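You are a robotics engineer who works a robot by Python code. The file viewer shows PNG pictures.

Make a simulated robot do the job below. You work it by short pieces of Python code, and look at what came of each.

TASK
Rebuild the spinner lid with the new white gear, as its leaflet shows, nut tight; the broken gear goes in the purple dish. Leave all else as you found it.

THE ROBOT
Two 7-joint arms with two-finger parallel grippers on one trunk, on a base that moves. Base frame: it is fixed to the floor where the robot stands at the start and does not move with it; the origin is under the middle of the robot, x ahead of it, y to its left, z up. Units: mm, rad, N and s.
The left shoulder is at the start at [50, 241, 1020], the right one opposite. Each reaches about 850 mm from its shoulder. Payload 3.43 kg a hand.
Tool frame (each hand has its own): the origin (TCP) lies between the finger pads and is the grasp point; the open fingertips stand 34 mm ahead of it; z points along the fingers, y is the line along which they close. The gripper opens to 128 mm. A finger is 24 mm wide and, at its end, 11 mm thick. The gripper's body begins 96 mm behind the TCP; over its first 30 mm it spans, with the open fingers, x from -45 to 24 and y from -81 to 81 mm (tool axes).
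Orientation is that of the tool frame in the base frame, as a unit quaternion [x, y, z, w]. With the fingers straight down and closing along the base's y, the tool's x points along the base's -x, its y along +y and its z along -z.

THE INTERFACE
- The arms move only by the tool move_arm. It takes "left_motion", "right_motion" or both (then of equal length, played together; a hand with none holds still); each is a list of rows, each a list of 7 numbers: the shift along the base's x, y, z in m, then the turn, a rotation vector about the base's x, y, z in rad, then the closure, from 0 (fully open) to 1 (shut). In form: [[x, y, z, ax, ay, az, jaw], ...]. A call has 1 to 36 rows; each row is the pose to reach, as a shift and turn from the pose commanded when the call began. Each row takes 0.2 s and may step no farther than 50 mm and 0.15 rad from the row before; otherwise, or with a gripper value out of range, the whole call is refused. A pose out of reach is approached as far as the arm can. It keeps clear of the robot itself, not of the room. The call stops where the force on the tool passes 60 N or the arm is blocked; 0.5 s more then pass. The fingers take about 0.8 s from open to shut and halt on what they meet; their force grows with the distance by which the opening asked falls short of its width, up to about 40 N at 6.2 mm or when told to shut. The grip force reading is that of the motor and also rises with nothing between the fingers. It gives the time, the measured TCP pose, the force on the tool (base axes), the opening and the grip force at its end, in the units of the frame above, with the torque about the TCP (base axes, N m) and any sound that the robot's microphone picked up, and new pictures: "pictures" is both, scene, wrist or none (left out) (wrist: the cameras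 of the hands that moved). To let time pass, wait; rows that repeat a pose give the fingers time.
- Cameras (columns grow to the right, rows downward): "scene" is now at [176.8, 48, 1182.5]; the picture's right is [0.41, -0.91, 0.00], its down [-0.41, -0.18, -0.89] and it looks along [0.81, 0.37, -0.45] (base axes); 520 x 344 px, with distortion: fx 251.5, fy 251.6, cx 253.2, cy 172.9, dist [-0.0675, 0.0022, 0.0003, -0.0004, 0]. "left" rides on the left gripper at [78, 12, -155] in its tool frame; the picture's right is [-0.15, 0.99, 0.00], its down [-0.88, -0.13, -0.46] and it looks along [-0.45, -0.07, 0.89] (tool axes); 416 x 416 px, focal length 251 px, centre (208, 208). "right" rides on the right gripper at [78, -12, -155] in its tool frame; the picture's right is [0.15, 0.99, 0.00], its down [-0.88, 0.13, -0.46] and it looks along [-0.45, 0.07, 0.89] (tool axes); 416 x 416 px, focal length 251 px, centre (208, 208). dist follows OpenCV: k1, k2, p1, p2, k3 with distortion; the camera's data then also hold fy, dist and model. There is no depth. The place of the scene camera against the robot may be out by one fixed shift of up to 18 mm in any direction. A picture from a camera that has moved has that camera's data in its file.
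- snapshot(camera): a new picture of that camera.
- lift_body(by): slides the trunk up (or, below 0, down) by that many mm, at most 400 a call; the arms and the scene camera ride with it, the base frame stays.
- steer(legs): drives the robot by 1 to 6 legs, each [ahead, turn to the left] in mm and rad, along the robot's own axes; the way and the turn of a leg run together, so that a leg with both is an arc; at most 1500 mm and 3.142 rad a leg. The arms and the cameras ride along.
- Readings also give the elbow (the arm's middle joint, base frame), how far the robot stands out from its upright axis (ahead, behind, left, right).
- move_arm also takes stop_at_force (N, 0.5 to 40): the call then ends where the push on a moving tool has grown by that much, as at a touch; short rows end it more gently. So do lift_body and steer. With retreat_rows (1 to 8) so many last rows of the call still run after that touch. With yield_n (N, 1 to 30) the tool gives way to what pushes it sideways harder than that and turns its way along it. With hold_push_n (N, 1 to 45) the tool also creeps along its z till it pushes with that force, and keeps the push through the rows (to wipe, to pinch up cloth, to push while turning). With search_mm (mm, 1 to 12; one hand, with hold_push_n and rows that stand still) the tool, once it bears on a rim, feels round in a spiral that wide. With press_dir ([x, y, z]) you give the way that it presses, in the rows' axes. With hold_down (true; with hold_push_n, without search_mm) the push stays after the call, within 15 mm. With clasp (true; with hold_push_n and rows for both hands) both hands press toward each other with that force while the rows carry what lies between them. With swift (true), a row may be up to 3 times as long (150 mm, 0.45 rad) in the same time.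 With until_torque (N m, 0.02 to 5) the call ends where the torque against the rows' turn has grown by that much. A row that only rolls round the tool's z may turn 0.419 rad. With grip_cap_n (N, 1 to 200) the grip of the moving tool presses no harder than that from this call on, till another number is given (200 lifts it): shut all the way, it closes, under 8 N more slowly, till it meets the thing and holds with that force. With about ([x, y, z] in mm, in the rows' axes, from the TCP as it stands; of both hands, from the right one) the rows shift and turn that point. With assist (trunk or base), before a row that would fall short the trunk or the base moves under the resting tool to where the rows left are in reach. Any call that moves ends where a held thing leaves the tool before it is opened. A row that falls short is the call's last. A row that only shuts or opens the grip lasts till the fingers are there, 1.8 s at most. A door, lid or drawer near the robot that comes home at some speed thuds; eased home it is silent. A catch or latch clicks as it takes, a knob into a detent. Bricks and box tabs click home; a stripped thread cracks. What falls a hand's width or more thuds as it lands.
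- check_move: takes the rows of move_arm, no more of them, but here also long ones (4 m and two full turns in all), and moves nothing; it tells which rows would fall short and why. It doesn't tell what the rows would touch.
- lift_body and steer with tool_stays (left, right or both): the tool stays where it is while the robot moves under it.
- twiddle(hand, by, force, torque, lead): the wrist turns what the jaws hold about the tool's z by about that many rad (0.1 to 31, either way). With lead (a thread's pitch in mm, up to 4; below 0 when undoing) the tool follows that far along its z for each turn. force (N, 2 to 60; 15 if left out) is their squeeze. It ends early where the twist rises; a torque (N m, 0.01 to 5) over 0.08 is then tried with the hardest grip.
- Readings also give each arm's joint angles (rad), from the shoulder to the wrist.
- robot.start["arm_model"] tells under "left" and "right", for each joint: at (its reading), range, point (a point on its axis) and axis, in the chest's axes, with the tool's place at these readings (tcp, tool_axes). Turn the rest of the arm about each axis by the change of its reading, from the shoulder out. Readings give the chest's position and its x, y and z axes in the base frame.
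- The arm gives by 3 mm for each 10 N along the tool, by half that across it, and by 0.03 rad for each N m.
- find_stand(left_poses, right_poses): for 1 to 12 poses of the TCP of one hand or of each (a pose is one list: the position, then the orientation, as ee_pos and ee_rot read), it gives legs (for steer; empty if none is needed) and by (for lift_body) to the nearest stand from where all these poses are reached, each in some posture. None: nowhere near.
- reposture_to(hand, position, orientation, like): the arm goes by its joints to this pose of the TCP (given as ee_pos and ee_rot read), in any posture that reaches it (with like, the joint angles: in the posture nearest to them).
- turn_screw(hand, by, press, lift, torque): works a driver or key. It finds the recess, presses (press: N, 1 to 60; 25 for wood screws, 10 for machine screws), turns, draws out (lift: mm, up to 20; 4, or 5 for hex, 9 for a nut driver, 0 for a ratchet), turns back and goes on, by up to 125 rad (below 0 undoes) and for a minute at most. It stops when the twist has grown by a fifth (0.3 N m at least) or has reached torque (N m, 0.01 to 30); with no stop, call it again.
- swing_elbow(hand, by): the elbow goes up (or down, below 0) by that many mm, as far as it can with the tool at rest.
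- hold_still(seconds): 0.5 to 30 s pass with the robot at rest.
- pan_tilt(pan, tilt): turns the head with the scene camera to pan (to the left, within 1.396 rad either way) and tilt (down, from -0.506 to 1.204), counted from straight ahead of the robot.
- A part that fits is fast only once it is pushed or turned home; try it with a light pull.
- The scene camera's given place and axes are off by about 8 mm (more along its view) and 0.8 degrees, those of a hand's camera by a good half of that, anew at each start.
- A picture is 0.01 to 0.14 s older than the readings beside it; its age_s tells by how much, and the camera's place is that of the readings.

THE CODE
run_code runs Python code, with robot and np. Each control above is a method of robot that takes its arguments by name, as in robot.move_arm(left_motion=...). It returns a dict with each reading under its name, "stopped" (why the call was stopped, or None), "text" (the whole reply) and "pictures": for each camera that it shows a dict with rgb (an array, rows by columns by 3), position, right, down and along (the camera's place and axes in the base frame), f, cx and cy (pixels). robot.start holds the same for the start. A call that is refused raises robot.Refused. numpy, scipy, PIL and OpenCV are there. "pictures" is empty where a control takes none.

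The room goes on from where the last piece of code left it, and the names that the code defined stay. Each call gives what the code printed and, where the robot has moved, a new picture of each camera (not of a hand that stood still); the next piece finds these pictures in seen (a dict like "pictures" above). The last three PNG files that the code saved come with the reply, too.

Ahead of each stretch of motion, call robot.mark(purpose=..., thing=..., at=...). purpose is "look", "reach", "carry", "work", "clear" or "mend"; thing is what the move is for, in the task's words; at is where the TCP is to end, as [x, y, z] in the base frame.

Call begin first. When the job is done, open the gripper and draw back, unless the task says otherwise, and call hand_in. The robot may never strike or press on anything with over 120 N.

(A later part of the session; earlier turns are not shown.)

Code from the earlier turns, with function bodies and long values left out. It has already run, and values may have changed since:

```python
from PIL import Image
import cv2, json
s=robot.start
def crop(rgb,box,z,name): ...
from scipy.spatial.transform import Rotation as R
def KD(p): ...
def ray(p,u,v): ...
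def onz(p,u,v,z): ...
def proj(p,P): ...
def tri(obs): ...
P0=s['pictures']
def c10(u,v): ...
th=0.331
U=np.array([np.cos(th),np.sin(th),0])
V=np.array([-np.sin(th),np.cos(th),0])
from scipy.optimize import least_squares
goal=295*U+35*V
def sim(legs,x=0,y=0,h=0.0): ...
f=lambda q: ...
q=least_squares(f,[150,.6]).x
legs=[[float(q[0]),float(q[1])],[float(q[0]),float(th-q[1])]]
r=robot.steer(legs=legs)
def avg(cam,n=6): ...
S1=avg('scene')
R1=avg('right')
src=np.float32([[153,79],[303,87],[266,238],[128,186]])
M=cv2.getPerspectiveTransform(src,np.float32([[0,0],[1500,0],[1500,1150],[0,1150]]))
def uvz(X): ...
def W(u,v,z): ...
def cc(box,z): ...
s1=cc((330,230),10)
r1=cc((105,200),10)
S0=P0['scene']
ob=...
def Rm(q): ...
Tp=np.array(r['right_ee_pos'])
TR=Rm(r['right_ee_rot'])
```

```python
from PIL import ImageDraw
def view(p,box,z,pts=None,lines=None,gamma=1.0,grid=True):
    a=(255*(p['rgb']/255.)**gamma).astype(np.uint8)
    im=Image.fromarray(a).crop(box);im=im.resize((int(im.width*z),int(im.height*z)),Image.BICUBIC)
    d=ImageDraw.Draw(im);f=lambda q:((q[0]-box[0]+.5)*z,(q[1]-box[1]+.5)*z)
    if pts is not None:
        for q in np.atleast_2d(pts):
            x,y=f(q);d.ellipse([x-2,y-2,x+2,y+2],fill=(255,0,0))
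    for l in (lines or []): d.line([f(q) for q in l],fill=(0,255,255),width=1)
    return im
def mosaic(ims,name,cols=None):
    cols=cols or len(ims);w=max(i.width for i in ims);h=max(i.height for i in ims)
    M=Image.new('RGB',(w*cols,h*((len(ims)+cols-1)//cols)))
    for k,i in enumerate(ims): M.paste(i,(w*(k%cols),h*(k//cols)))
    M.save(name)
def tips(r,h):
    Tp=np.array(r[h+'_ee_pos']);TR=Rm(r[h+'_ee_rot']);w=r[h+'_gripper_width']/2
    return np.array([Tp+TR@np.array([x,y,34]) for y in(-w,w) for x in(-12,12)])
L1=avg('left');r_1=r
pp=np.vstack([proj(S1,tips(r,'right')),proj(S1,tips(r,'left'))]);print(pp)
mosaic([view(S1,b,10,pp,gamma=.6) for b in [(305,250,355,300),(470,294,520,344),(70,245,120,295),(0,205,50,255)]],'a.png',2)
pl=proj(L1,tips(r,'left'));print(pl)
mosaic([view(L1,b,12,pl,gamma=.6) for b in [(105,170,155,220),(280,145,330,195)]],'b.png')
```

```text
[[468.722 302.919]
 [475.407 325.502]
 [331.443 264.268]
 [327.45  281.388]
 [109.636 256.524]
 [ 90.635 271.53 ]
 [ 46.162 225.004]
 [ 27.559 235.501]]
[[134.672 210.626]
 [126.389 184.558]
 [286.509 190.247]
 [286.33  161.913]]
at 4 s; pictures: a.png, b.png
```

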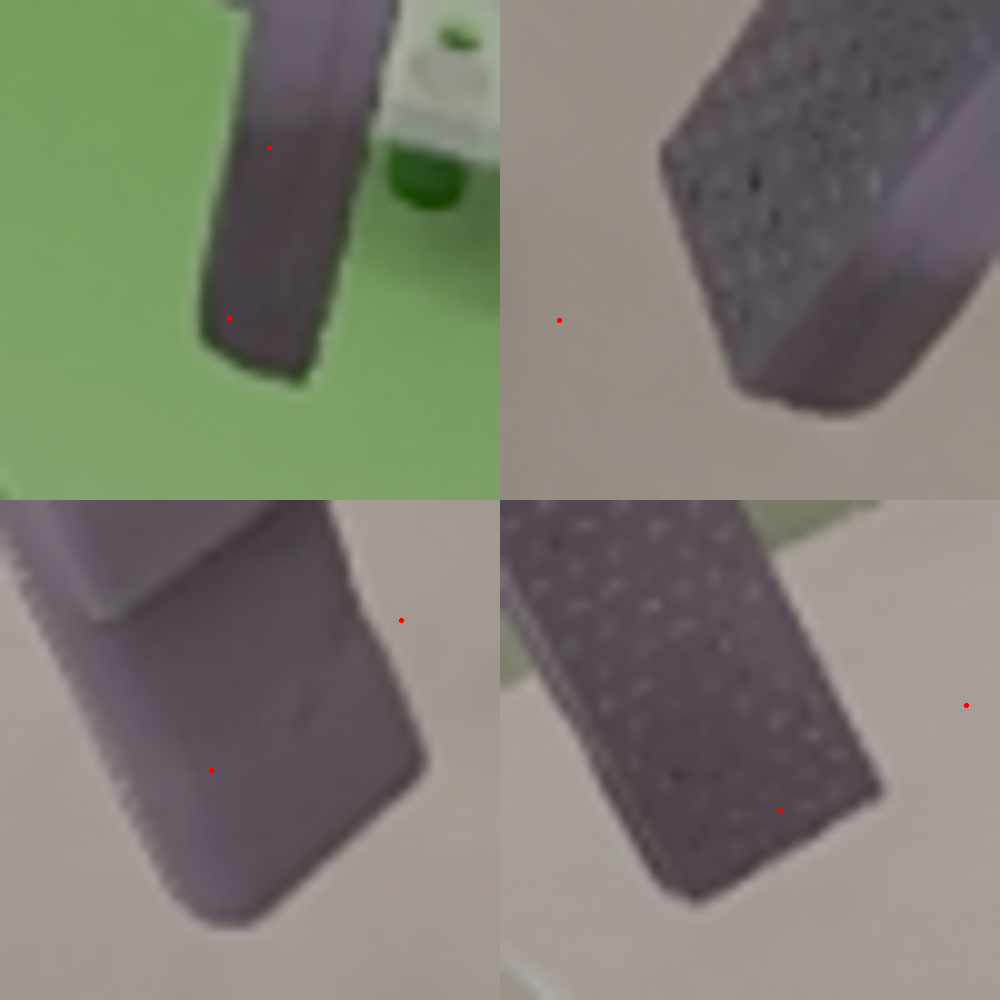

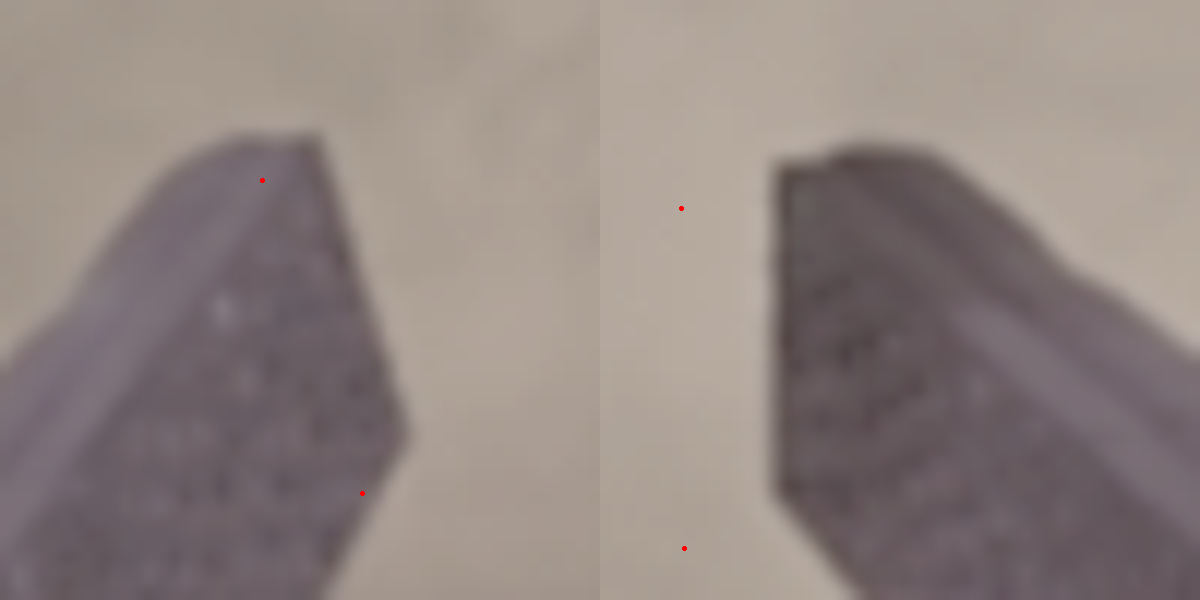

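```python
import copy
LOG={'left':[],'right':[]}
def camT(p):
    A=np.stack([p['right'],p['down'],p['along']],1);u,_,vt=np.linalg.svd(A);return np.array(p['position'],float),u@vt
def log(r,pics):
    for h in('left','right'):
        if h in pics:
            cp,cR=camT(pics[h]);Tp=np.array(r[h+'_ee_pos']);TR=Rm(r[h+'_ee_rot'])
            e=np.r_[TR.T@(cp-Tp),R.from_matrix(TR.T@cR).as_rotvec()]
            if not any(np.allclose(e,x,atol=1e-6) for x in LOG[h]): LOG[h].append(e)
log(s,P0);log(r_1,{'left':L1,'right':R1})
def mount(h):
    a=np.array(LOG[h]).mean(0);return a[:3],R.from_rotvec(a[3:]).as_matrix()
def toolT(p,h):
    cp,cR=camT(p);mp,mR=mount(h);TR=cR@mR.T;return cp-TR@mp,TR
CAL={k:np.zeros(6) for k in('scene','left','right')}
def fix(p,c=None):
    c=CAL[p['cam']] if c is None else c
    cp,cR=camT(p);q=dict(p);q['position']=cp+cR@c[:3];A=cR@R.from_rotvec(c[3:]).as_matrix()
    q['right'],q['down'],q['along']=A.T;return q
for p_,k in((S0,'scene'),(S1,'scene'),(R1,'right'),(L1,'left'),(P0['right'],'right'),(P0['left'],'left')):p_['cam']=k
# known points: (picture,u,v, picture of that hand, tool point)
KN=[(S1,335,288.1,R1,(12,64,34)),(S1,485.2,308.7,R1,(-12,-64,34)),(S1,493.3,332.6,R1,(12,-64,34)),(S1,38,234,L1,(-12,64,34)),(S1,19,245.3,L1,(12,64,34)),
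(L1,131.3,180.4,L1,(12,-64,34)),(L1,138.8,206.3,L1,(-12,-64,34)),(L1,294.1,157.8,L1,(12,64,34)),(L1,294.1,185.8,L1,(-12,64,34)),
(R1,123.4,167.4,R1,(12,-64,34)),(R1,123.3,195.8,R1,(-12,-64,34)),(R1,285.8,190.6,R1,(12,64,34)),(R1,278.0,215.6,R1,(-12,64,34))]
OB=ob
OB['corner']=[(P0['right'],492/3.5-.5,130+535/3.5-.5),(S0,1257/3-.5,757/3-.5)]
def bundle(verbose=True):
    names=[k for k in OB if len(OB[k])>1];cams=list(CAL)
    KX=[]
    for p,u,v,hp,t in KN:
        Tp,TR=toolT(hp,hp['cam']);KX.append(Tp+TR@np.array(t,float))
    def res(x):
        c={k:x[6*i:6*i+6] for i,k in enumerate(cams)};X=x[18:].reshape(-1,3);out=[];ch={}
        def F(p):
            if id(p) not in ch: ch[id(p)]=fix(p,c[p['cam']])
            return ch[id(p)]
        for (p,u,v,hp,t),K in zip(KN,KX): out+=list((proj(F(p),K)-[u,v])/.4)
        for n,P in zip(names,X):
            for p,u,v in OB[n]: out+=list((proj(F(p),P)-[u,v])/(.8 if p is S0 else .4))
        for k in cams: out+=list(c[k][:3]/(10 if k=='scene' else 4))+list(c[k][3:]/(.014 if k=='scene' else .008))
        return np.array(out)
    x0=np.r_[np.concatenate([CAL[k] for k in cams]),np.concatenate([tri([(fix(p),u,v) for p,u,v in OB[n]])[0] for n in names])]
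    sol=least_squares(res,x0,loss='soft_l1',x_scale=np.r_[np.tile([1,1,1,.003,.003,.003],3),np.ones(len(x0)-18)])
    sd=np.sqrt(np.diag(np.linalg.inv(sol.jac.T@sol.jac)))
    for i,k in enumerate(cams): CAL[k]=sol.x[6*i:6*i+6];print(k,CAL[k],sd[6*i:6*i+6])
    PT={n:sol.x[18+3*i:21+3*i] for i,n in enumerate(names)}
    print('known res',(sol.fun[:2*len(KN)]*.4).round(1))
    for i,n in enumerate(names): print(n,uvz(PT[n]).round(1),sd[18+3*i:21+3*i].round(1),[tuple((proj(fix(p),PT[n])-[u,v]).round(1).tolist()) for p,u,v in OB[n]] if verbose else '')
    return PT
PT=bundle()
def down(yaw): return R.from_rotvec([0,0,th+yaw]).as_matrix()@np.diag([-1.,1,-1])
def pose(h): 
    p=robot.snapshot(camera=h)['pictures'][h];return toolT(p,h)
JAW={'left':0.,'right':0.}
from scipy.interpolate import PchipInterpolator
def rows(h,wps,n=None,step=30,astep=.11):
    p0,R0=pose(h);K=[np.r_[0,0,0,0,0,0,JAW[h]]]
    for P,Rt,w in wps:
        K.append(np.r_[K[-1][:3] if P is None else np.array(P)-p0,K[-1][3:6] if Rt is None else R.from_matrix(Rt@R0.T).as_rotvec(),K[-1][6] if w is None else 1-w/128])
    K=np.array(K);d=np.diff(K,axis=0)
    c=np.maximum(np.maximum(np.linalg.norm(d[:,:3],axis=1)/step,np.linalg.norm(d[:,3:6],axis=1)/astep),1.)
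    t=np.r_[0,np.cumsum(c)];n=n or int(np.ceil(t[-1]))+1
    x=np.arange(1,n+1)/n;x=.6*x+.4*(3*x**2-2*x**3)
    o=PchipInterpolator(t/t[-1],K)(x);o[:,:3]/=1000;o[:,6]=o[:,6].clip(0,1);return o.tolist()
def plan(right=None,left=None,n=None,**k):
    w={h:x for h,x in(('left',left),('right',right)) if x}
    n=n or max(len(rows(h,x,**k)) for h,x in w.items())
    return {h+'_motion':rows(h,x,n,**k) for h,x in w.items()}
def show(r,hs=('left','right')):
    print('stopped:',r['stopped'],{k:v for k,v in r.items() if k not in s and k!='pictures'})
    for h in hs: print(h,uvz(r[h+'_ee_pos']).round(1),'F',uvz(r[h+'_wrist_force']).round(1),'M',uvz(r[h+'_moment']).round(2),'w',r[h+'_gripper_width'],'g',r[h+'_grip_force'],r[h+'_joint angles'],'elb',uvz(r[h+'_elbow']).round())
def run(m,**k):
    global last
    last=robot.move_arm(**m,**k)
    for h in JAW:
        if h+'_motion' in m: JAW[h]=m[h+'_motion'][-1][6]
    show(last);return last
def look(n=4):
    d={}
    for c in('scene','right','left'): d[c]=avg(c,n);d[c]['cam']=c
    log(last,d)
    for h in('right','left'):
        Tp,TR=toolT(d[h],h);print(h,'tcp',uvz(Tp).round(2),'tip',uvz(Tp+34*TR[:,2]).round(2),'rot',uvz(R.from_matrix(TR@down(0).T).as_rotvec()).round(4))
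    return d['scene'],d['right'],d['left']
dL=W(.5,-.866,0);tl=np.radians(40)
zL=dL*np.sin(tl)-np.array([0,0,np.cos(tl)]);xL=W(-.866,-.5,0);RL=np.stack([xL,np.cross(zL,xL),zL],1);RL=R.from_matrix(RL).as_matrix()
nut=uvz(PT['nut']);cen=uvz(PT['pinC'])
tipL=W(cen[0]-48,cen[1]+80,868)
m=plan(right=[(W(nut[0],nut[1],nut[2]+34+18),down(-.5),50)],left=[(tipL-34*zL+[0,0,30],RL,0)])
print(len(m['left_motion']));print(robot.check_move(**m)['text'])
```

```text
scene [-1.674 -5.008 16.315 -0.009  0.003  0.022] [1.008 0.983 0.515 0.004 0.002 0.002]
left [-3.808  2.691  3.037 -0.004 -0.002 -0.003] [1.744 1.745 0.642 0.009 0.008 0.004]
right [-0.703 -5.445  2.316 -0.003  0.02   0.001] [1.473 1.012 0.55  0.005 0.006 0.003]
known res [ 0.   0.5 -0.2 -0.6  0.1  0.1  0.2 -0.3 -0.3  0.1 -0.2 -0.3  0.5  0.4  0.1 -0.5 -0.3  0.5  0.  -0.1  0.   0.1  0.1 -0.4 -0.4  0.5]
nut [800.8  -9.3 924.3] [2.8 0.5 2.7] [(0.0, 0.1), (0.1, 0.1), (0.3, -0.1)]
knob [752.6 -37.5 936. ] [2.  0.5 2.2] [(-0.0, -0.2), (0.0, -0.1), (0.3, 0.3)]
pinL [800.2  78.8 897.6] [2.4 1.  2.9] [(0.0, 0.0), (0.1, 0.0), (0.4, 0.0)]
pinC [800.3  43.3 897.3] [2.5 0.8 2.9] [(-0.0, 0.1), (0.0, 0.1), (0.4, -0.2)]
pinR [800.  -58.7 897.7] [3.8 0.8 4.3] [(-0.0, 0.0), (-0.1, 0.0)]
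brBR [817.4 -69.1 896.5] [3.9 0.8 3.6] [(-0.1, -0.2), (-0.0, -0.1), (0.4, 0.0)]
corner [ 554.  -283.3  837.1] [9.9 3.  9.5] [(0.1, 0.1), (0.3, 0.6)]
12
every row is in reach
at 4 s; pictures: scene
```

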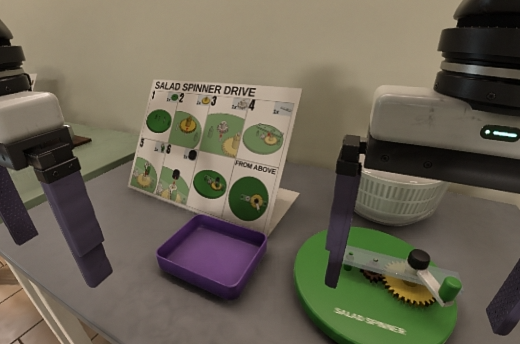

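```python
robot.mark(purpose='look',thing='spinner lid',at=list(r_1['right_ee_pos']))
last=robot.pan_tilt(pan=-0.05,tilt=0.8)
S2=avg('scene',4);S2['cam']='scene'
tg=W(nut[0],nut[1],nut[2]+34+18)
robot.mark(purpose='reach',thing='nut',at=tg.tolist())
run(m)
S3,R3,L3=look()
pts=np.array([PT[k] for k in PT if k!='corner'])
def around(p,X,hw,hh=None,z=8,pts=None,lines=None,gamma=.8):
    q=fix(p);c=proj(q,X).round().astype(int);hh=hh or hw;box=(int(c[0]-hw),int(c[1]-hh),int(c[0]+hw),int(c[1]+hh));print(p['cam'],'box',box,'z',z)
    return view(p,box,z,None if pts is None else proj(q,pts),None if lines is None else [proj(q,l) for l in lines],gamma)
mid=W(785,10,905)
for p_,n in((S3,'a'),(R3,'b'),(L3,'c')): around(p_,mid,95,70,8,pts).save(n+'.png')
```

```text
stopped: None {"left joints allow a turn about the tool's z of": [1.396, -5.236], "right joints allow a turn about the tool's z of": [5.061, -1.396]}
left [741.1 140.6 923.8] F [-0.6 -0.2 -0.5] M [-0.03 -0.02 -0.02] w 0.0 g 28.3 [-0.525, 2.417, 0.604, 2.126, -0.744, 0.459, -1.909] elb [ 477.  475. 1219.]
right [801.9  -9.9 975.1] F [-0.1 -0.1 -0.6] M [-0.01  0.01 -0.02] w 50.1 g 0.0 [1.979, 0.213, -1.588, 1.182, -1.22, 1.787, -1.627] elb [ 632. -248. 1143.]
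right tcp [801.42  -8.81 975.22] tip [801.19  -8.91 941.22] rot [-0.004  0.006 -0.501]
left tcp [740.99 141.3  924.55] tip [751.89 122.25 898.59] rot [-0.686 -0.181  0.501]
scene box (165, 64, 355, 204) z 8
right box (123, 85, 313, 225) z 8
left box (25, 75, 215, 215) z 8
at 8 s; pictures: scene, right, left, a.png, b.png, c.png
```

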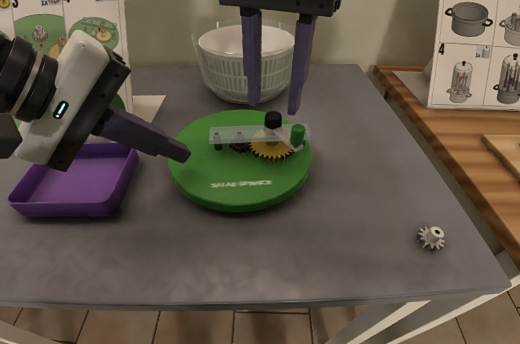

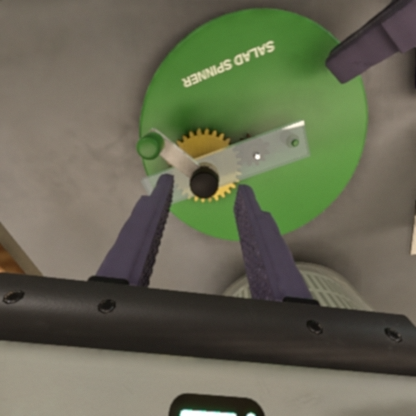

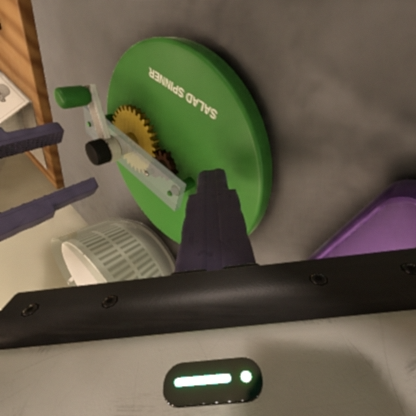

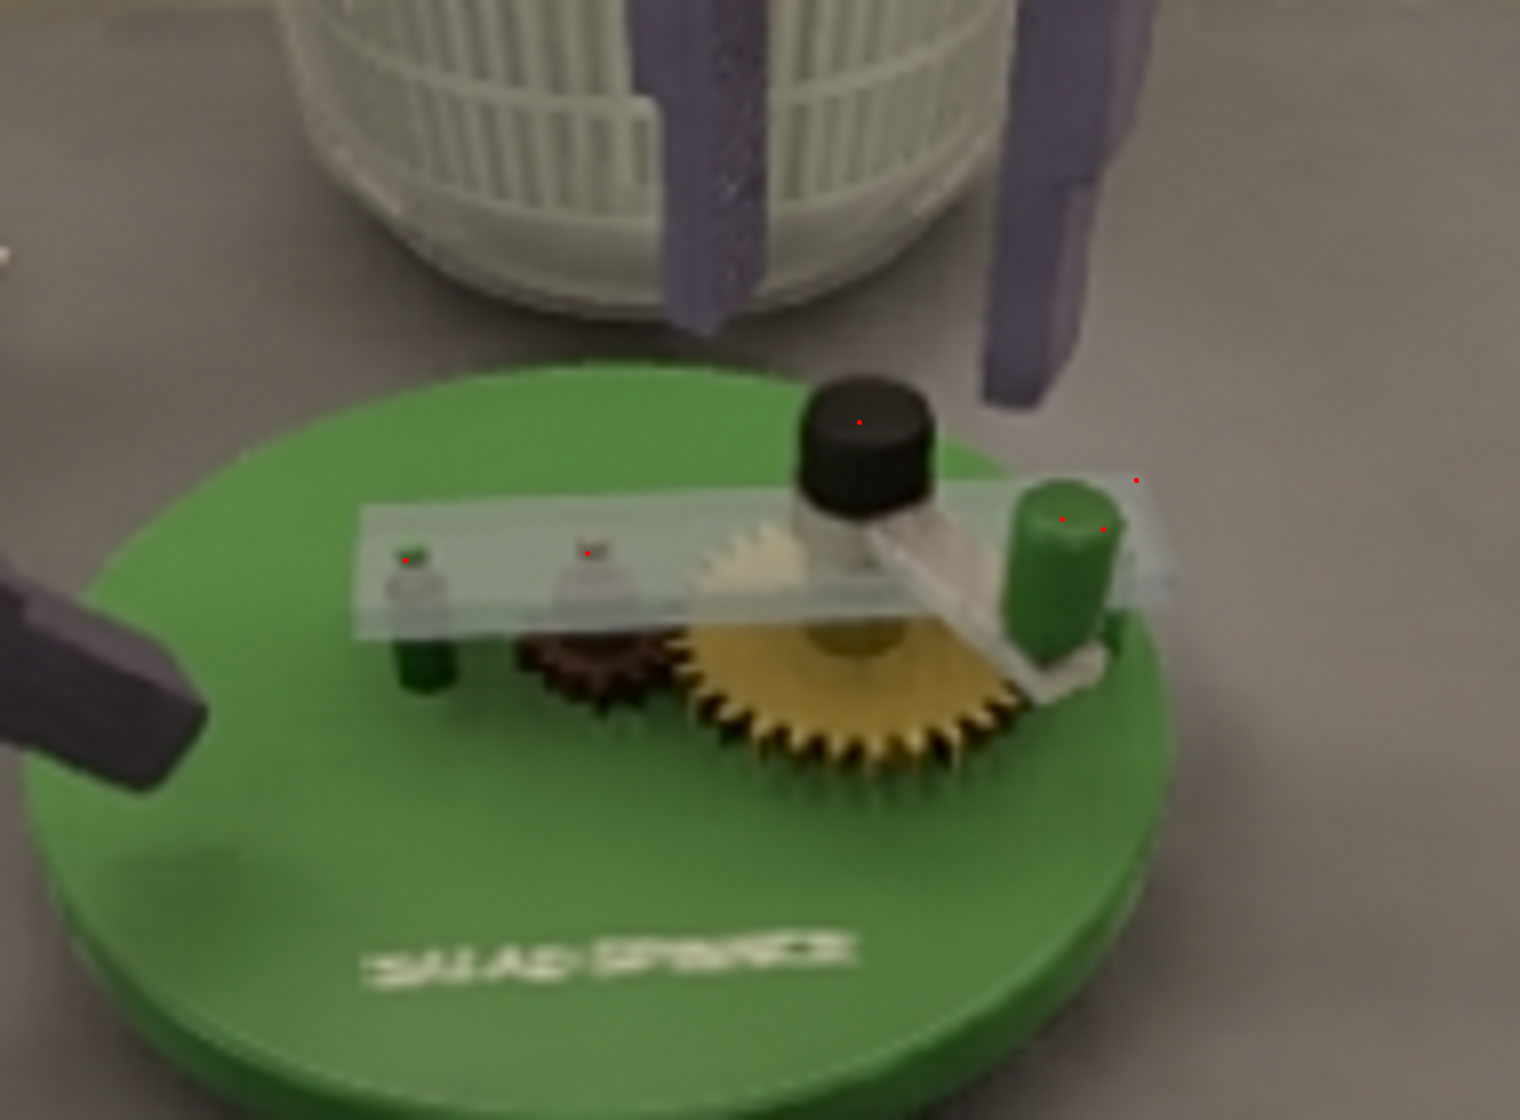

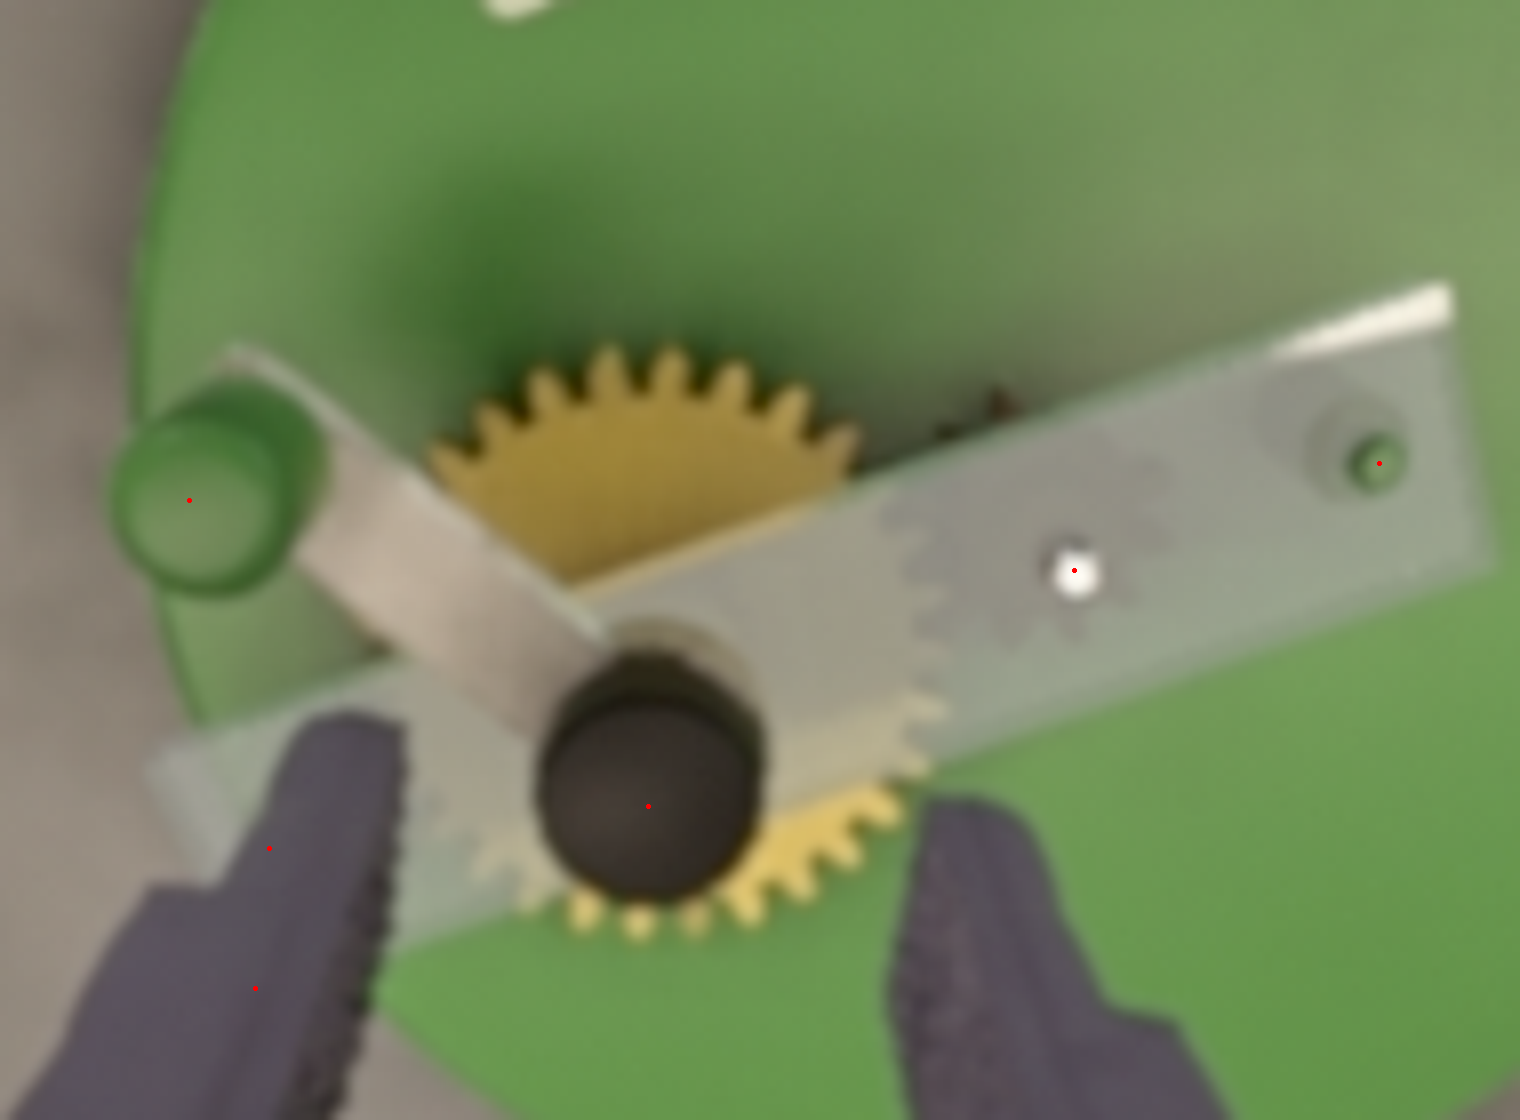

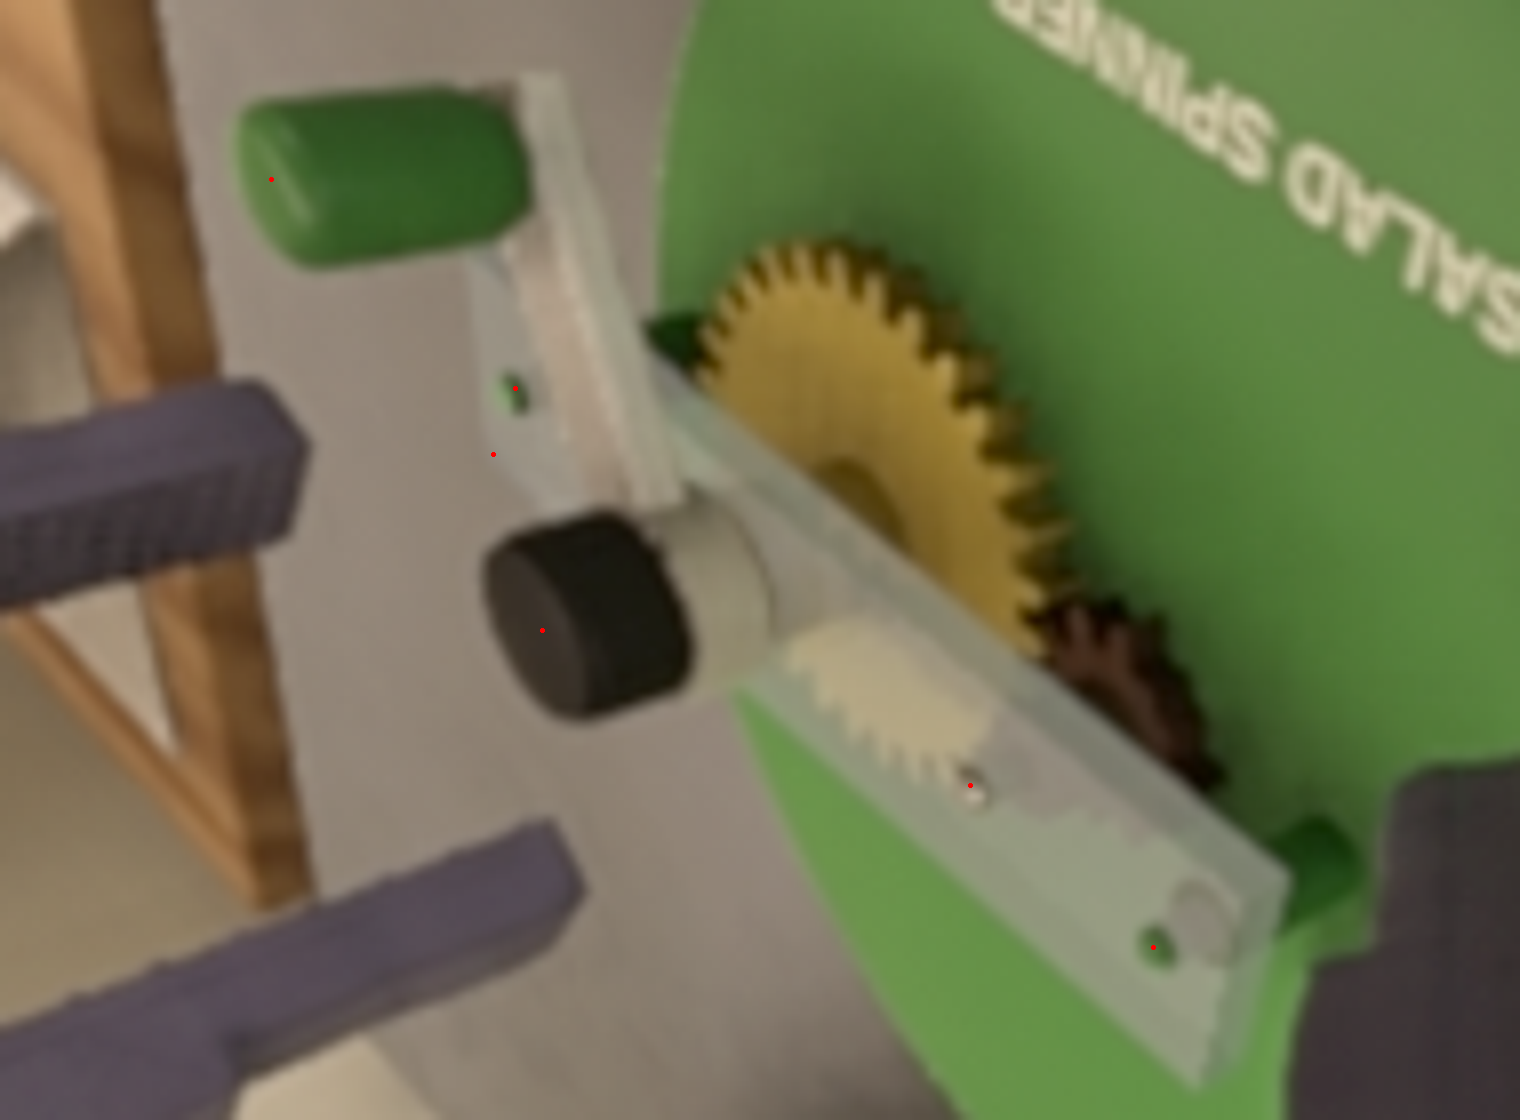

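```python
s3=cc((165,64),8);r3=cc((123,85),8);l3=cc((25,75),8)
for k in OB: OB[k]=[o for o in OB[k] if o[0] is not S0]
OB['nut']+=[(S3,*s3(867,413)),(R3,*r3(649,802)),(L3,*l3(535,633))]
OB['knob']+=[(S3,*s3(1069,511)),(R3,*r3(195,508)),(L3,*l3(273,183))]
OB['pinL']+=[(S3,*s3(411,551)),(R3,*r3(1380,465)),(L3,*l3(1151,947))]
OB['pinC']+=[(S3,*s3(592,544)),(R3,*r3(1076,574)),(L3,*l3(968,790))]
OB['pinR']+=[(L3,*l3(508,394))]
OB['brBR']+=[(S3,*s3(1142,471)),(L3,*l3(485,458))]
OB['brBL']=[(S3,*s3(360,506)),(R3,*r3(1500,568)),(L3,*l3(1197,1095)),(R1,*r1(1272,738))]
OB['brFLb']=[(S3,*s3(354,642)),(R3,*r3(1448,281)),(L3,*l3(1296,874)),(R1,*r1(1313,495))]
OB['armEb']=[(S3,*s3(1039,706)),(R3,*r3(243,342)),(L3,*l3(560,73)),(R1,*r1(372,152)),(S1,*s1(1126,772))]
OB['postLb']=[(S3,*s3(428,674)),(L3,*l3(1328,852))]
KN+=[(R3,*r3(408,724),R3,(12,-25,34)),(R3,*r3(921,794),R3,(12,25,34)),(R3,*r3(884,998),R3,(-12,25,34)),
(L3,*l3(553,817),R3,(12,25,34)),]
KN.pop()
print(proj(fix(L3),tips(last,'right')),l3(553,817),l3(313,446),l3(293,538),l3(588,885))
print(proj(fix(S3),tips(last,'right')),s3(980,404),s3(712,338),s3(767,292))
PT=bundle()
def circ(c,r,z=None,n=48):
    a=np.linspace(0,2*np.pi,n+1);c=np.array(c,float)
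    return np.stack([c[0]+r*np.cos(a),c[1]+r*np.sin(a),np.full(n+1,c[2] if z is None else z)],1)
N=PT['nut'];ln=[circ(N,12),circ(N,12,N[2]-14),circ(N,12,N[2]-27)]
mosaic([around(p_,N-[0,0,12],32,32,10,None,ln) for p_ in(S3,R3,L3,S1)],'a.png',2)
```

```text
[[ 60.983 142.56 ]
 [ 63.81  130.324]
 [ 87.647 184.301]
 [ 92.47  175.405]] (93.625, 176.625) (63.625, 130.25) (61.125, 141.75) (98.0, 185.125)
[[291.91  106.057]
 [286.259 114.338]
 [260.537  98.857]
 [253.782 106.504]] (287.0, 114.0) (253.5, 105.75) (260.375, 100.0)
scene [-1.342 -6.033 17.157 -0.016  0.002  0.019] [0.728 1.035 0.371 0.003 0.002 0.002]
left [-4.881  2.683  3.663 -0.003  0.003 -0.001] [1.312 1.079 0.607 0.005 0.006 0.002]
right [-0.109 -4.685  2.535 -0.     0.016 -0.002] [0.704 0.609 0.472 0.003 0.003 0.002]
known res [ 0.2  0.2 -0.1 -0.2  0.   0.6  0.1 -1.4 -0.3 -0.9 -0.2 -0.3  0.4  0.5  0.1 -0.7 -0.2  0.3 -0.  -0.2  0.  -0.   0.1 -0.2 -0.5  0.7  1.3 -0.5  0.6
 -0.2 -0.8  1. ]
nut [800.7  -9.6 924.4] [0.6 0.3 0.8] [(0.3, -0.0), (0.3, -0.1), (-0.3, 0.1), (0.1, 0.3), (-0.1, -0.2)]
knob [753.8 -38.2 935. ] [0.4 0.3 0.7] [(0.0, -0.0), (0.1, -0.1), (-0.1, 0.3), (-0.1, 0.0), (-0.1, 0.3)]
pinL [800.4  78.3 897.1] [0.5 0.3 0.6] [(0.3, -0.2), (0.1, -0.0), (-0.1, 0.2), (-0.1, -0.0), (0.0, 0.0)]
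pinC [801.1  42.8 896.5] [0.5 0.3 0.7] [(0.1, -0.2), (0.2, 0.2), (0.0, 0.1), (-0.0, 0.0), (0.1, -0.2)]
pinR [801.  -59.5 897.3] [1.1 0.6 1.2] [(0.0, 0.2), (0.1, -0.1)]
brBR [818.  -69.6 896.4] [1.1 0.4 1.2] [(0.2, -0.3), (0.2, -0.1), (0.0, 0.1), (0.1, 0.0)]
brBL [817.7  89.7 896.4] [0.6 0.4 0.7] [(-0.3, -0.1), (0.4, 0.3), (-0.1, -0.3), (-0.2, -0.8)]
brFLb [784.8  89.8 887.3] [0.5 0.5 0.7] [(-0.2, 0.5), (-2.7, -0.2), (-0.1, 0.7), (0.1, 0.3)]
armEb [744.1 -35.9 900.1] [0.5 0.3 0.8] [(0.4, 0.2), (-0.2, -0.3), (0.1, 0.1), (-0.2, 0.3), (-0.4, -0.4)]
postLb [800.1  78.4 865.3] [1.2 0.4 1.2] [(-0.0, 0.3), (-0.1, 0.1)]
scene box (240, 90, 304, 154) z 10
right box (172, 148, 236, 212) z 10
left box (70, 118, 134, 182) z 10
scene box (385, 229, 449, 293) z 10
at 8 s; pictures: a.png
```

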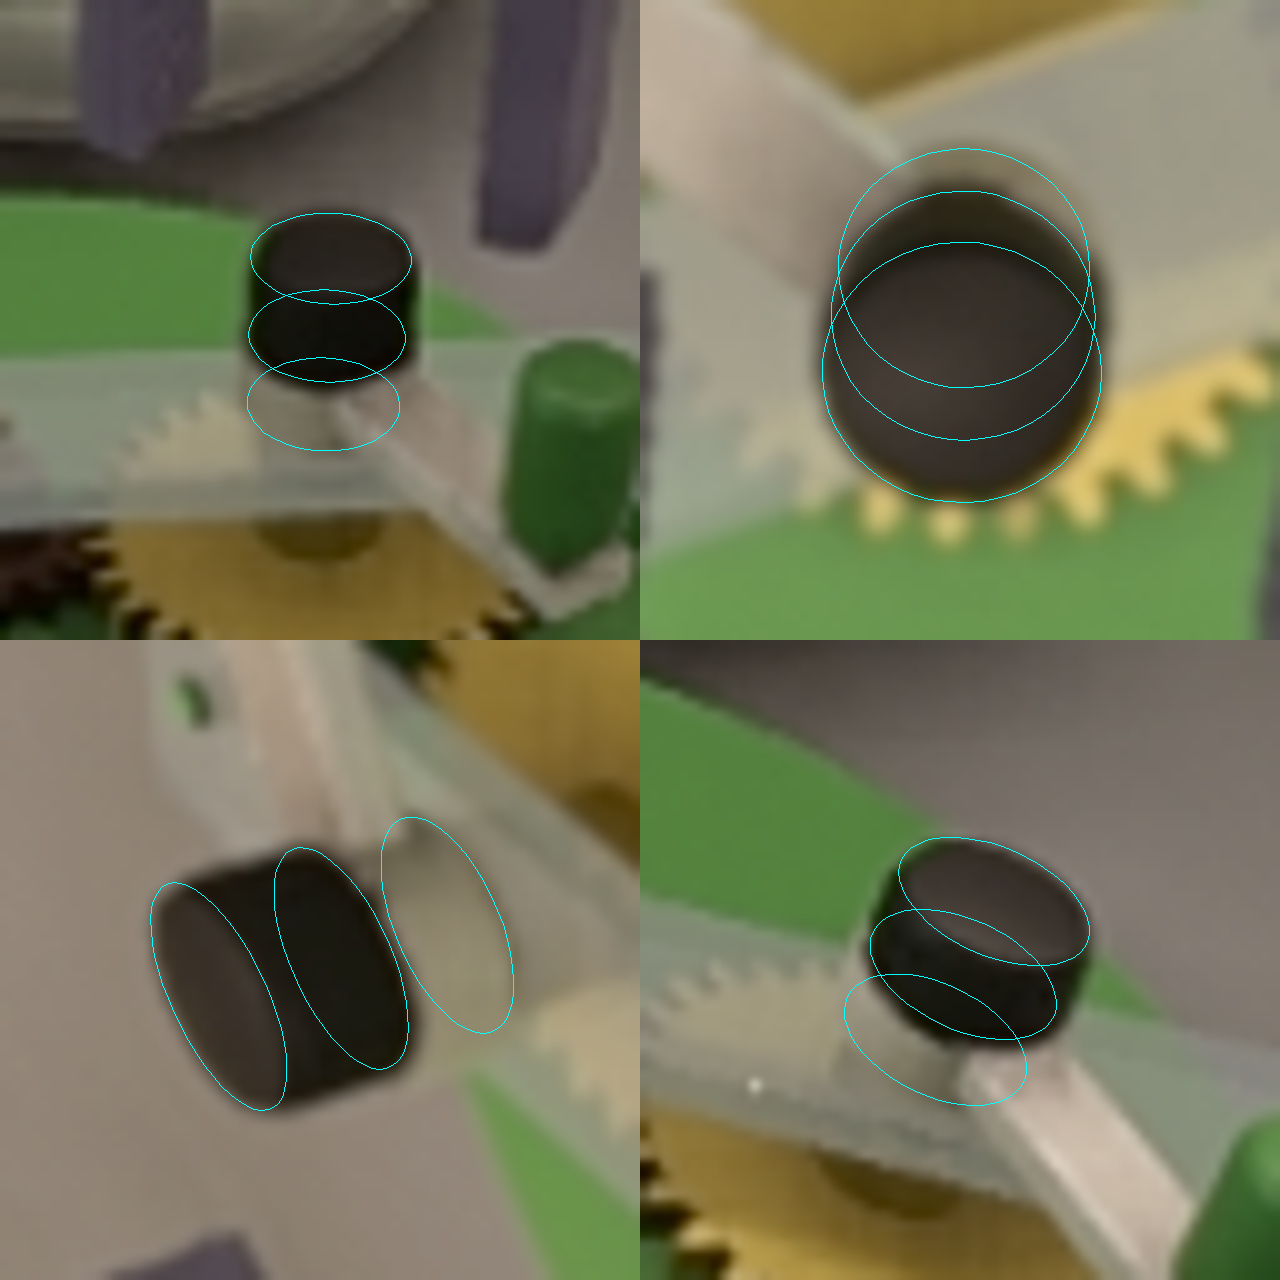

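```python
AX=W(800.8,-9.8,0)
tg=AX+[0,0,911.5+34]
robot.mark(purpose='reach',thing='nut',at=tg.tolist())
pl,_=pose('left')
run(plan(right=[(tg,down(-.5),36)],left=[(pl-[0,0,24],None,0)],n=4))
robot.mark(purpose='work',thing='spinner lid (hold it down)',at=(pl-[0,0,29]).tolist())
run({'left_motion':[[0,0,0,0,0,0,1]]*5},hold_push_n=14,press_dir=[0,0,-1],hold_down=True)
print(last['text'][-500:])
S4,R4,L4=look()
mosaic([around(p_,N-[0,0,12],32,32,10,None,ln) for p_ in(S4,R4,L4)],'a.png',2)
```

```text
stopped: None {"left joints allow a turn about the tool's z of": [1.396, -5.236], "right joints allow a turn about the tool's z of": [4.887, -1.396]}
left [739.6 140.8 899.8] F [-0.6  0.2  0. ] M [0.   0.01 0.01] w 0.0 g 27.7 [-0.562, 2.431, 0.564, 2.152, -0.785, 0.379, -1.906] elb [ 485.  474. 1217.]
right [799.2  -9.5 946. ] F [-0.5 -1.   0.1] M [-0.03  0.03  0.  ] w 36.3 g 0.0 [1.936, 0.246, -1.602, 1.265, -1.251, 1.726, -1.59] elb [ 636. -258. 1127.]
stopped: None {'left_mean force': [-2.31, 0.32, 12.31], 'left_still pressing with': 14, 'right_mean force': [-0.4, 0.08, 0.04], "left joints allow a turn about the tool's z of": [1.396, -5.236]}
left [740.4 141.8 897.2] F [-1.9  2.2 13.9] M [-0.1   0.01 -0.08] w 0.0 g 28.1 [-0.571, 2.426, 0.559, 2.157, -0.794, 0.36, -1.909] elb [ 488.  476. 1214.]
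right [799.6 -10.2 946.9] F [-0.1  0.6 -0.3] M [-0.03 -0.02  0.  ] w 36.3 g 0.0 [1.936, 0.248, -1.602, 1.267, -1.251, 1.726, -1.59] elb [ 638. -257. 1126.]
_gripper_width: 36.3
right_grip_force: 0.0
right_joint angles: [1.936, 0.248, -1.602, 1.267, -1.251, 1.726, -1.59]
right_elbow: [687.0, -35.6, 1126.0]
left joints allow a turn about the tool's z of: [1.396, -5.236]
trunk travel left (down, up): [-191.0, 210.0]
robot x, y, heading: [269.8, 131.3, 0.34]
stands out: [554.0, 280.0, 508.0, 360.0]
chest position: [268.2, 130.4, 1020.7]
chest axes: [[0.9422, 0.335, 0.0013], [-0.335, 0.9422, 0.0], [-0.0012, -0.0004, 1.0]]
head pan, tilt: [-0.051, 0.799]
right tcp [798.68 -10.11 946.65] tip [798.84  -9.99 912.66] rot [ 0.004 -0.004 -0.501]
left tcp [740.57 141.95 897.96] tip [751.79 122.63 872.33] rot [-0.7   -0.19   0.499]
scene box (240, 90, 304, 154) z 10
right box (174, 163, 238, 227) z 10
left box (48, 125, 112, 189) z 10
at 10 s; pictures: scene, right, left, a.png
```

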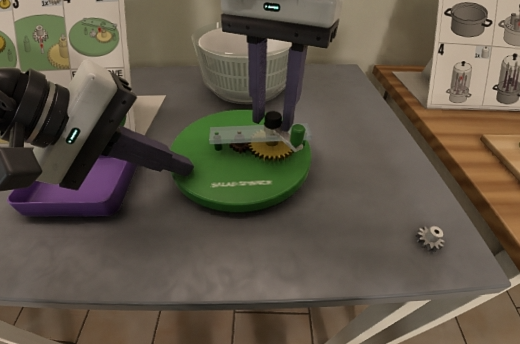

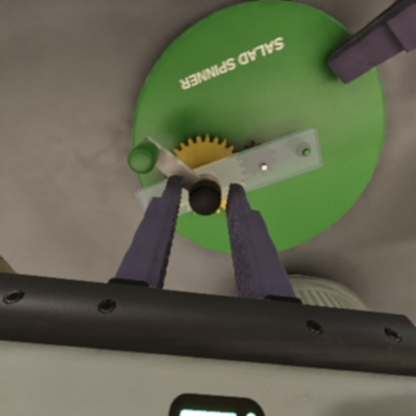

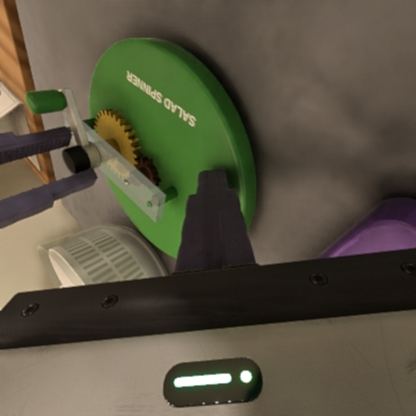

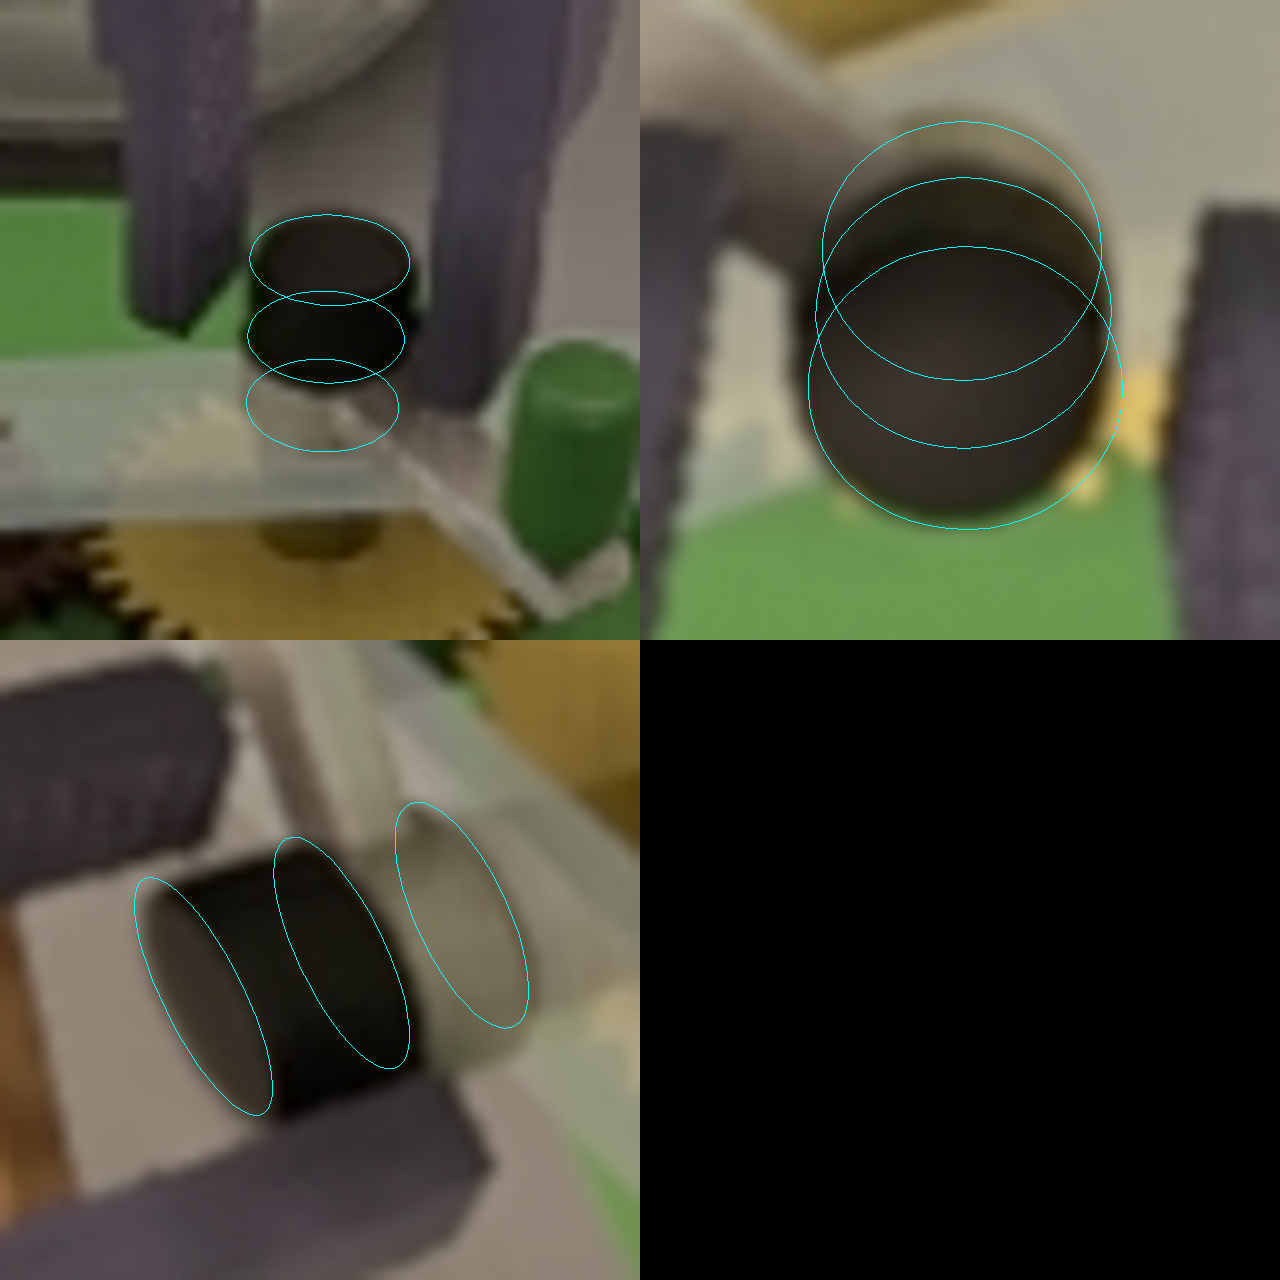

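```python
HIST=[last]
def rotd(q): return uvz(R.from_matrix(Rm(q)@down(0).T).as_rotvec())
print(rotd(last['right_ee_rot']),rotd(r_1['right_ee_rot']),uvz(R.from_matrix(toolT(R1,'right')[1]@down(0).T).as_rotvec()))
print(np.array(LOG['right']));print(np.array(LOG['left']))
def toolcam(p):
    mp,mR=mount(p['cam']);q=dict(p);q['position']=mp;q['right'],q['down'],q['along']=mR.T;return q
from scipy.ndimage import map_coordinates,gaussian_filter
def edgefit(p,curve,x0,fixed=None,rng=2.0,it=4,sign=None,ch=None,sc=.4):
    # curve(x)->list of (n,3) polylines
    q=fix(p);im=p['rgb'].astype(float);x=np.array(x0,float)
    for _ in range(it):
        tg=[];ns=[];ws=[]
        for l in curve(x):
            P=proj(q,l);t=np.gradient(P,axis=0);t/=np.linalg.norm(t,axis=1)[:,None];n=np.c_[t[:,1],-t[:,0]]
            ss=np.arange(-rng-.5,rng+.51,.1);Q=P[:,None]+n[:,None]*ss[None,:,None]
            v=np.stack([map_coordinates(im[...,c],[Q[...,1],Q[...,0]],order=3) for c in range(3)],-1)
            if ch is not None: v=(v@np.array(ch,float))[...,None]
            g=np.linalg.norm(v[:,10:]-v[:,:-10],axis=-1);s2=ss[5:-5];k=g.argmax(1)
            w=np.clip(g-.6*g.max(1)[:,None],0,None)*(abs(s2[None]-s2[k][:,None])<1.3);o=(w*s2).sum(1)/w.sum(1)
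            tg.append(P+n*o[:,None]);ns.append(n);ws.append(np.minimum(g.max(1)/15,1))
        tg=np.vstack(tg);ns=np.vstack(ns);ws=np.concatenate(ws)
        so=least_squares(lambda x:((proj(q,np.vstack(curve(x)))-tg)*ns).sum(1)*ws,x,loss='cauchy',f_scale=sc,diff_step=None);x=so.x
    return x,float(np.median(abs(so.fun)))
def arc(c,r,a0,a1,n=30):
    a=np.linspace(a0,a1,n);return np.stack([c[0]+r*np.cos(a),c[1]+r*np.sin(a),np.full(n,c[2])],1)
def nutcurve(x,zt): return [arc([x[0],x[1],zt+.7],x[2],1.7,4.3),arc([x[0],x[1],zt+14.7],x[2],-1.4,1.1)]
T4=toolcam(R4)
x,e=edgefit(T4,lambda x:nutcurve(x,22),[0,0,12.7]);print(x,e)
ft=np.array([[x_,y,34] for y in(-18.15,18.15) for x_ in(-12,12)])
around(T4,[0,0,30],45,45,12,ft,nutcurve(x,22)).save('a.png')
```

```text
[ 0.003 -0.005 -0.503] [0.    0.    0.011] [ 0.001 -0.     0.011]
[[  76.9    -12.5   -154.2     -0.389   -0.337    1.396]
 [  76.711  -11.555 -155.5     -0.391   -0.336    1.395]
 [  78.52   -10.598 -154.913   -0.39    -0.339    1.395]
 [  78.258  -12.436 -154.641   -0.39    -0.335    1.393]]
[[  78.1     11.09  -155.122   -0.351   -0.405    1.682]
 [  77.09    12.142 -155.      -0.351   -0.405    1.682]
 [  76.884   11.759 -156.754   -0.349   -0.404    1.682]
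 [  77.256   11.078 -156.302   -0.351   -0.406    1.682]]
[-0.806  0.545 12.52 ] 0.24734120987164307
right box (160, 151, 250, 241) z 12
at 10 s; pictures: a.png
```

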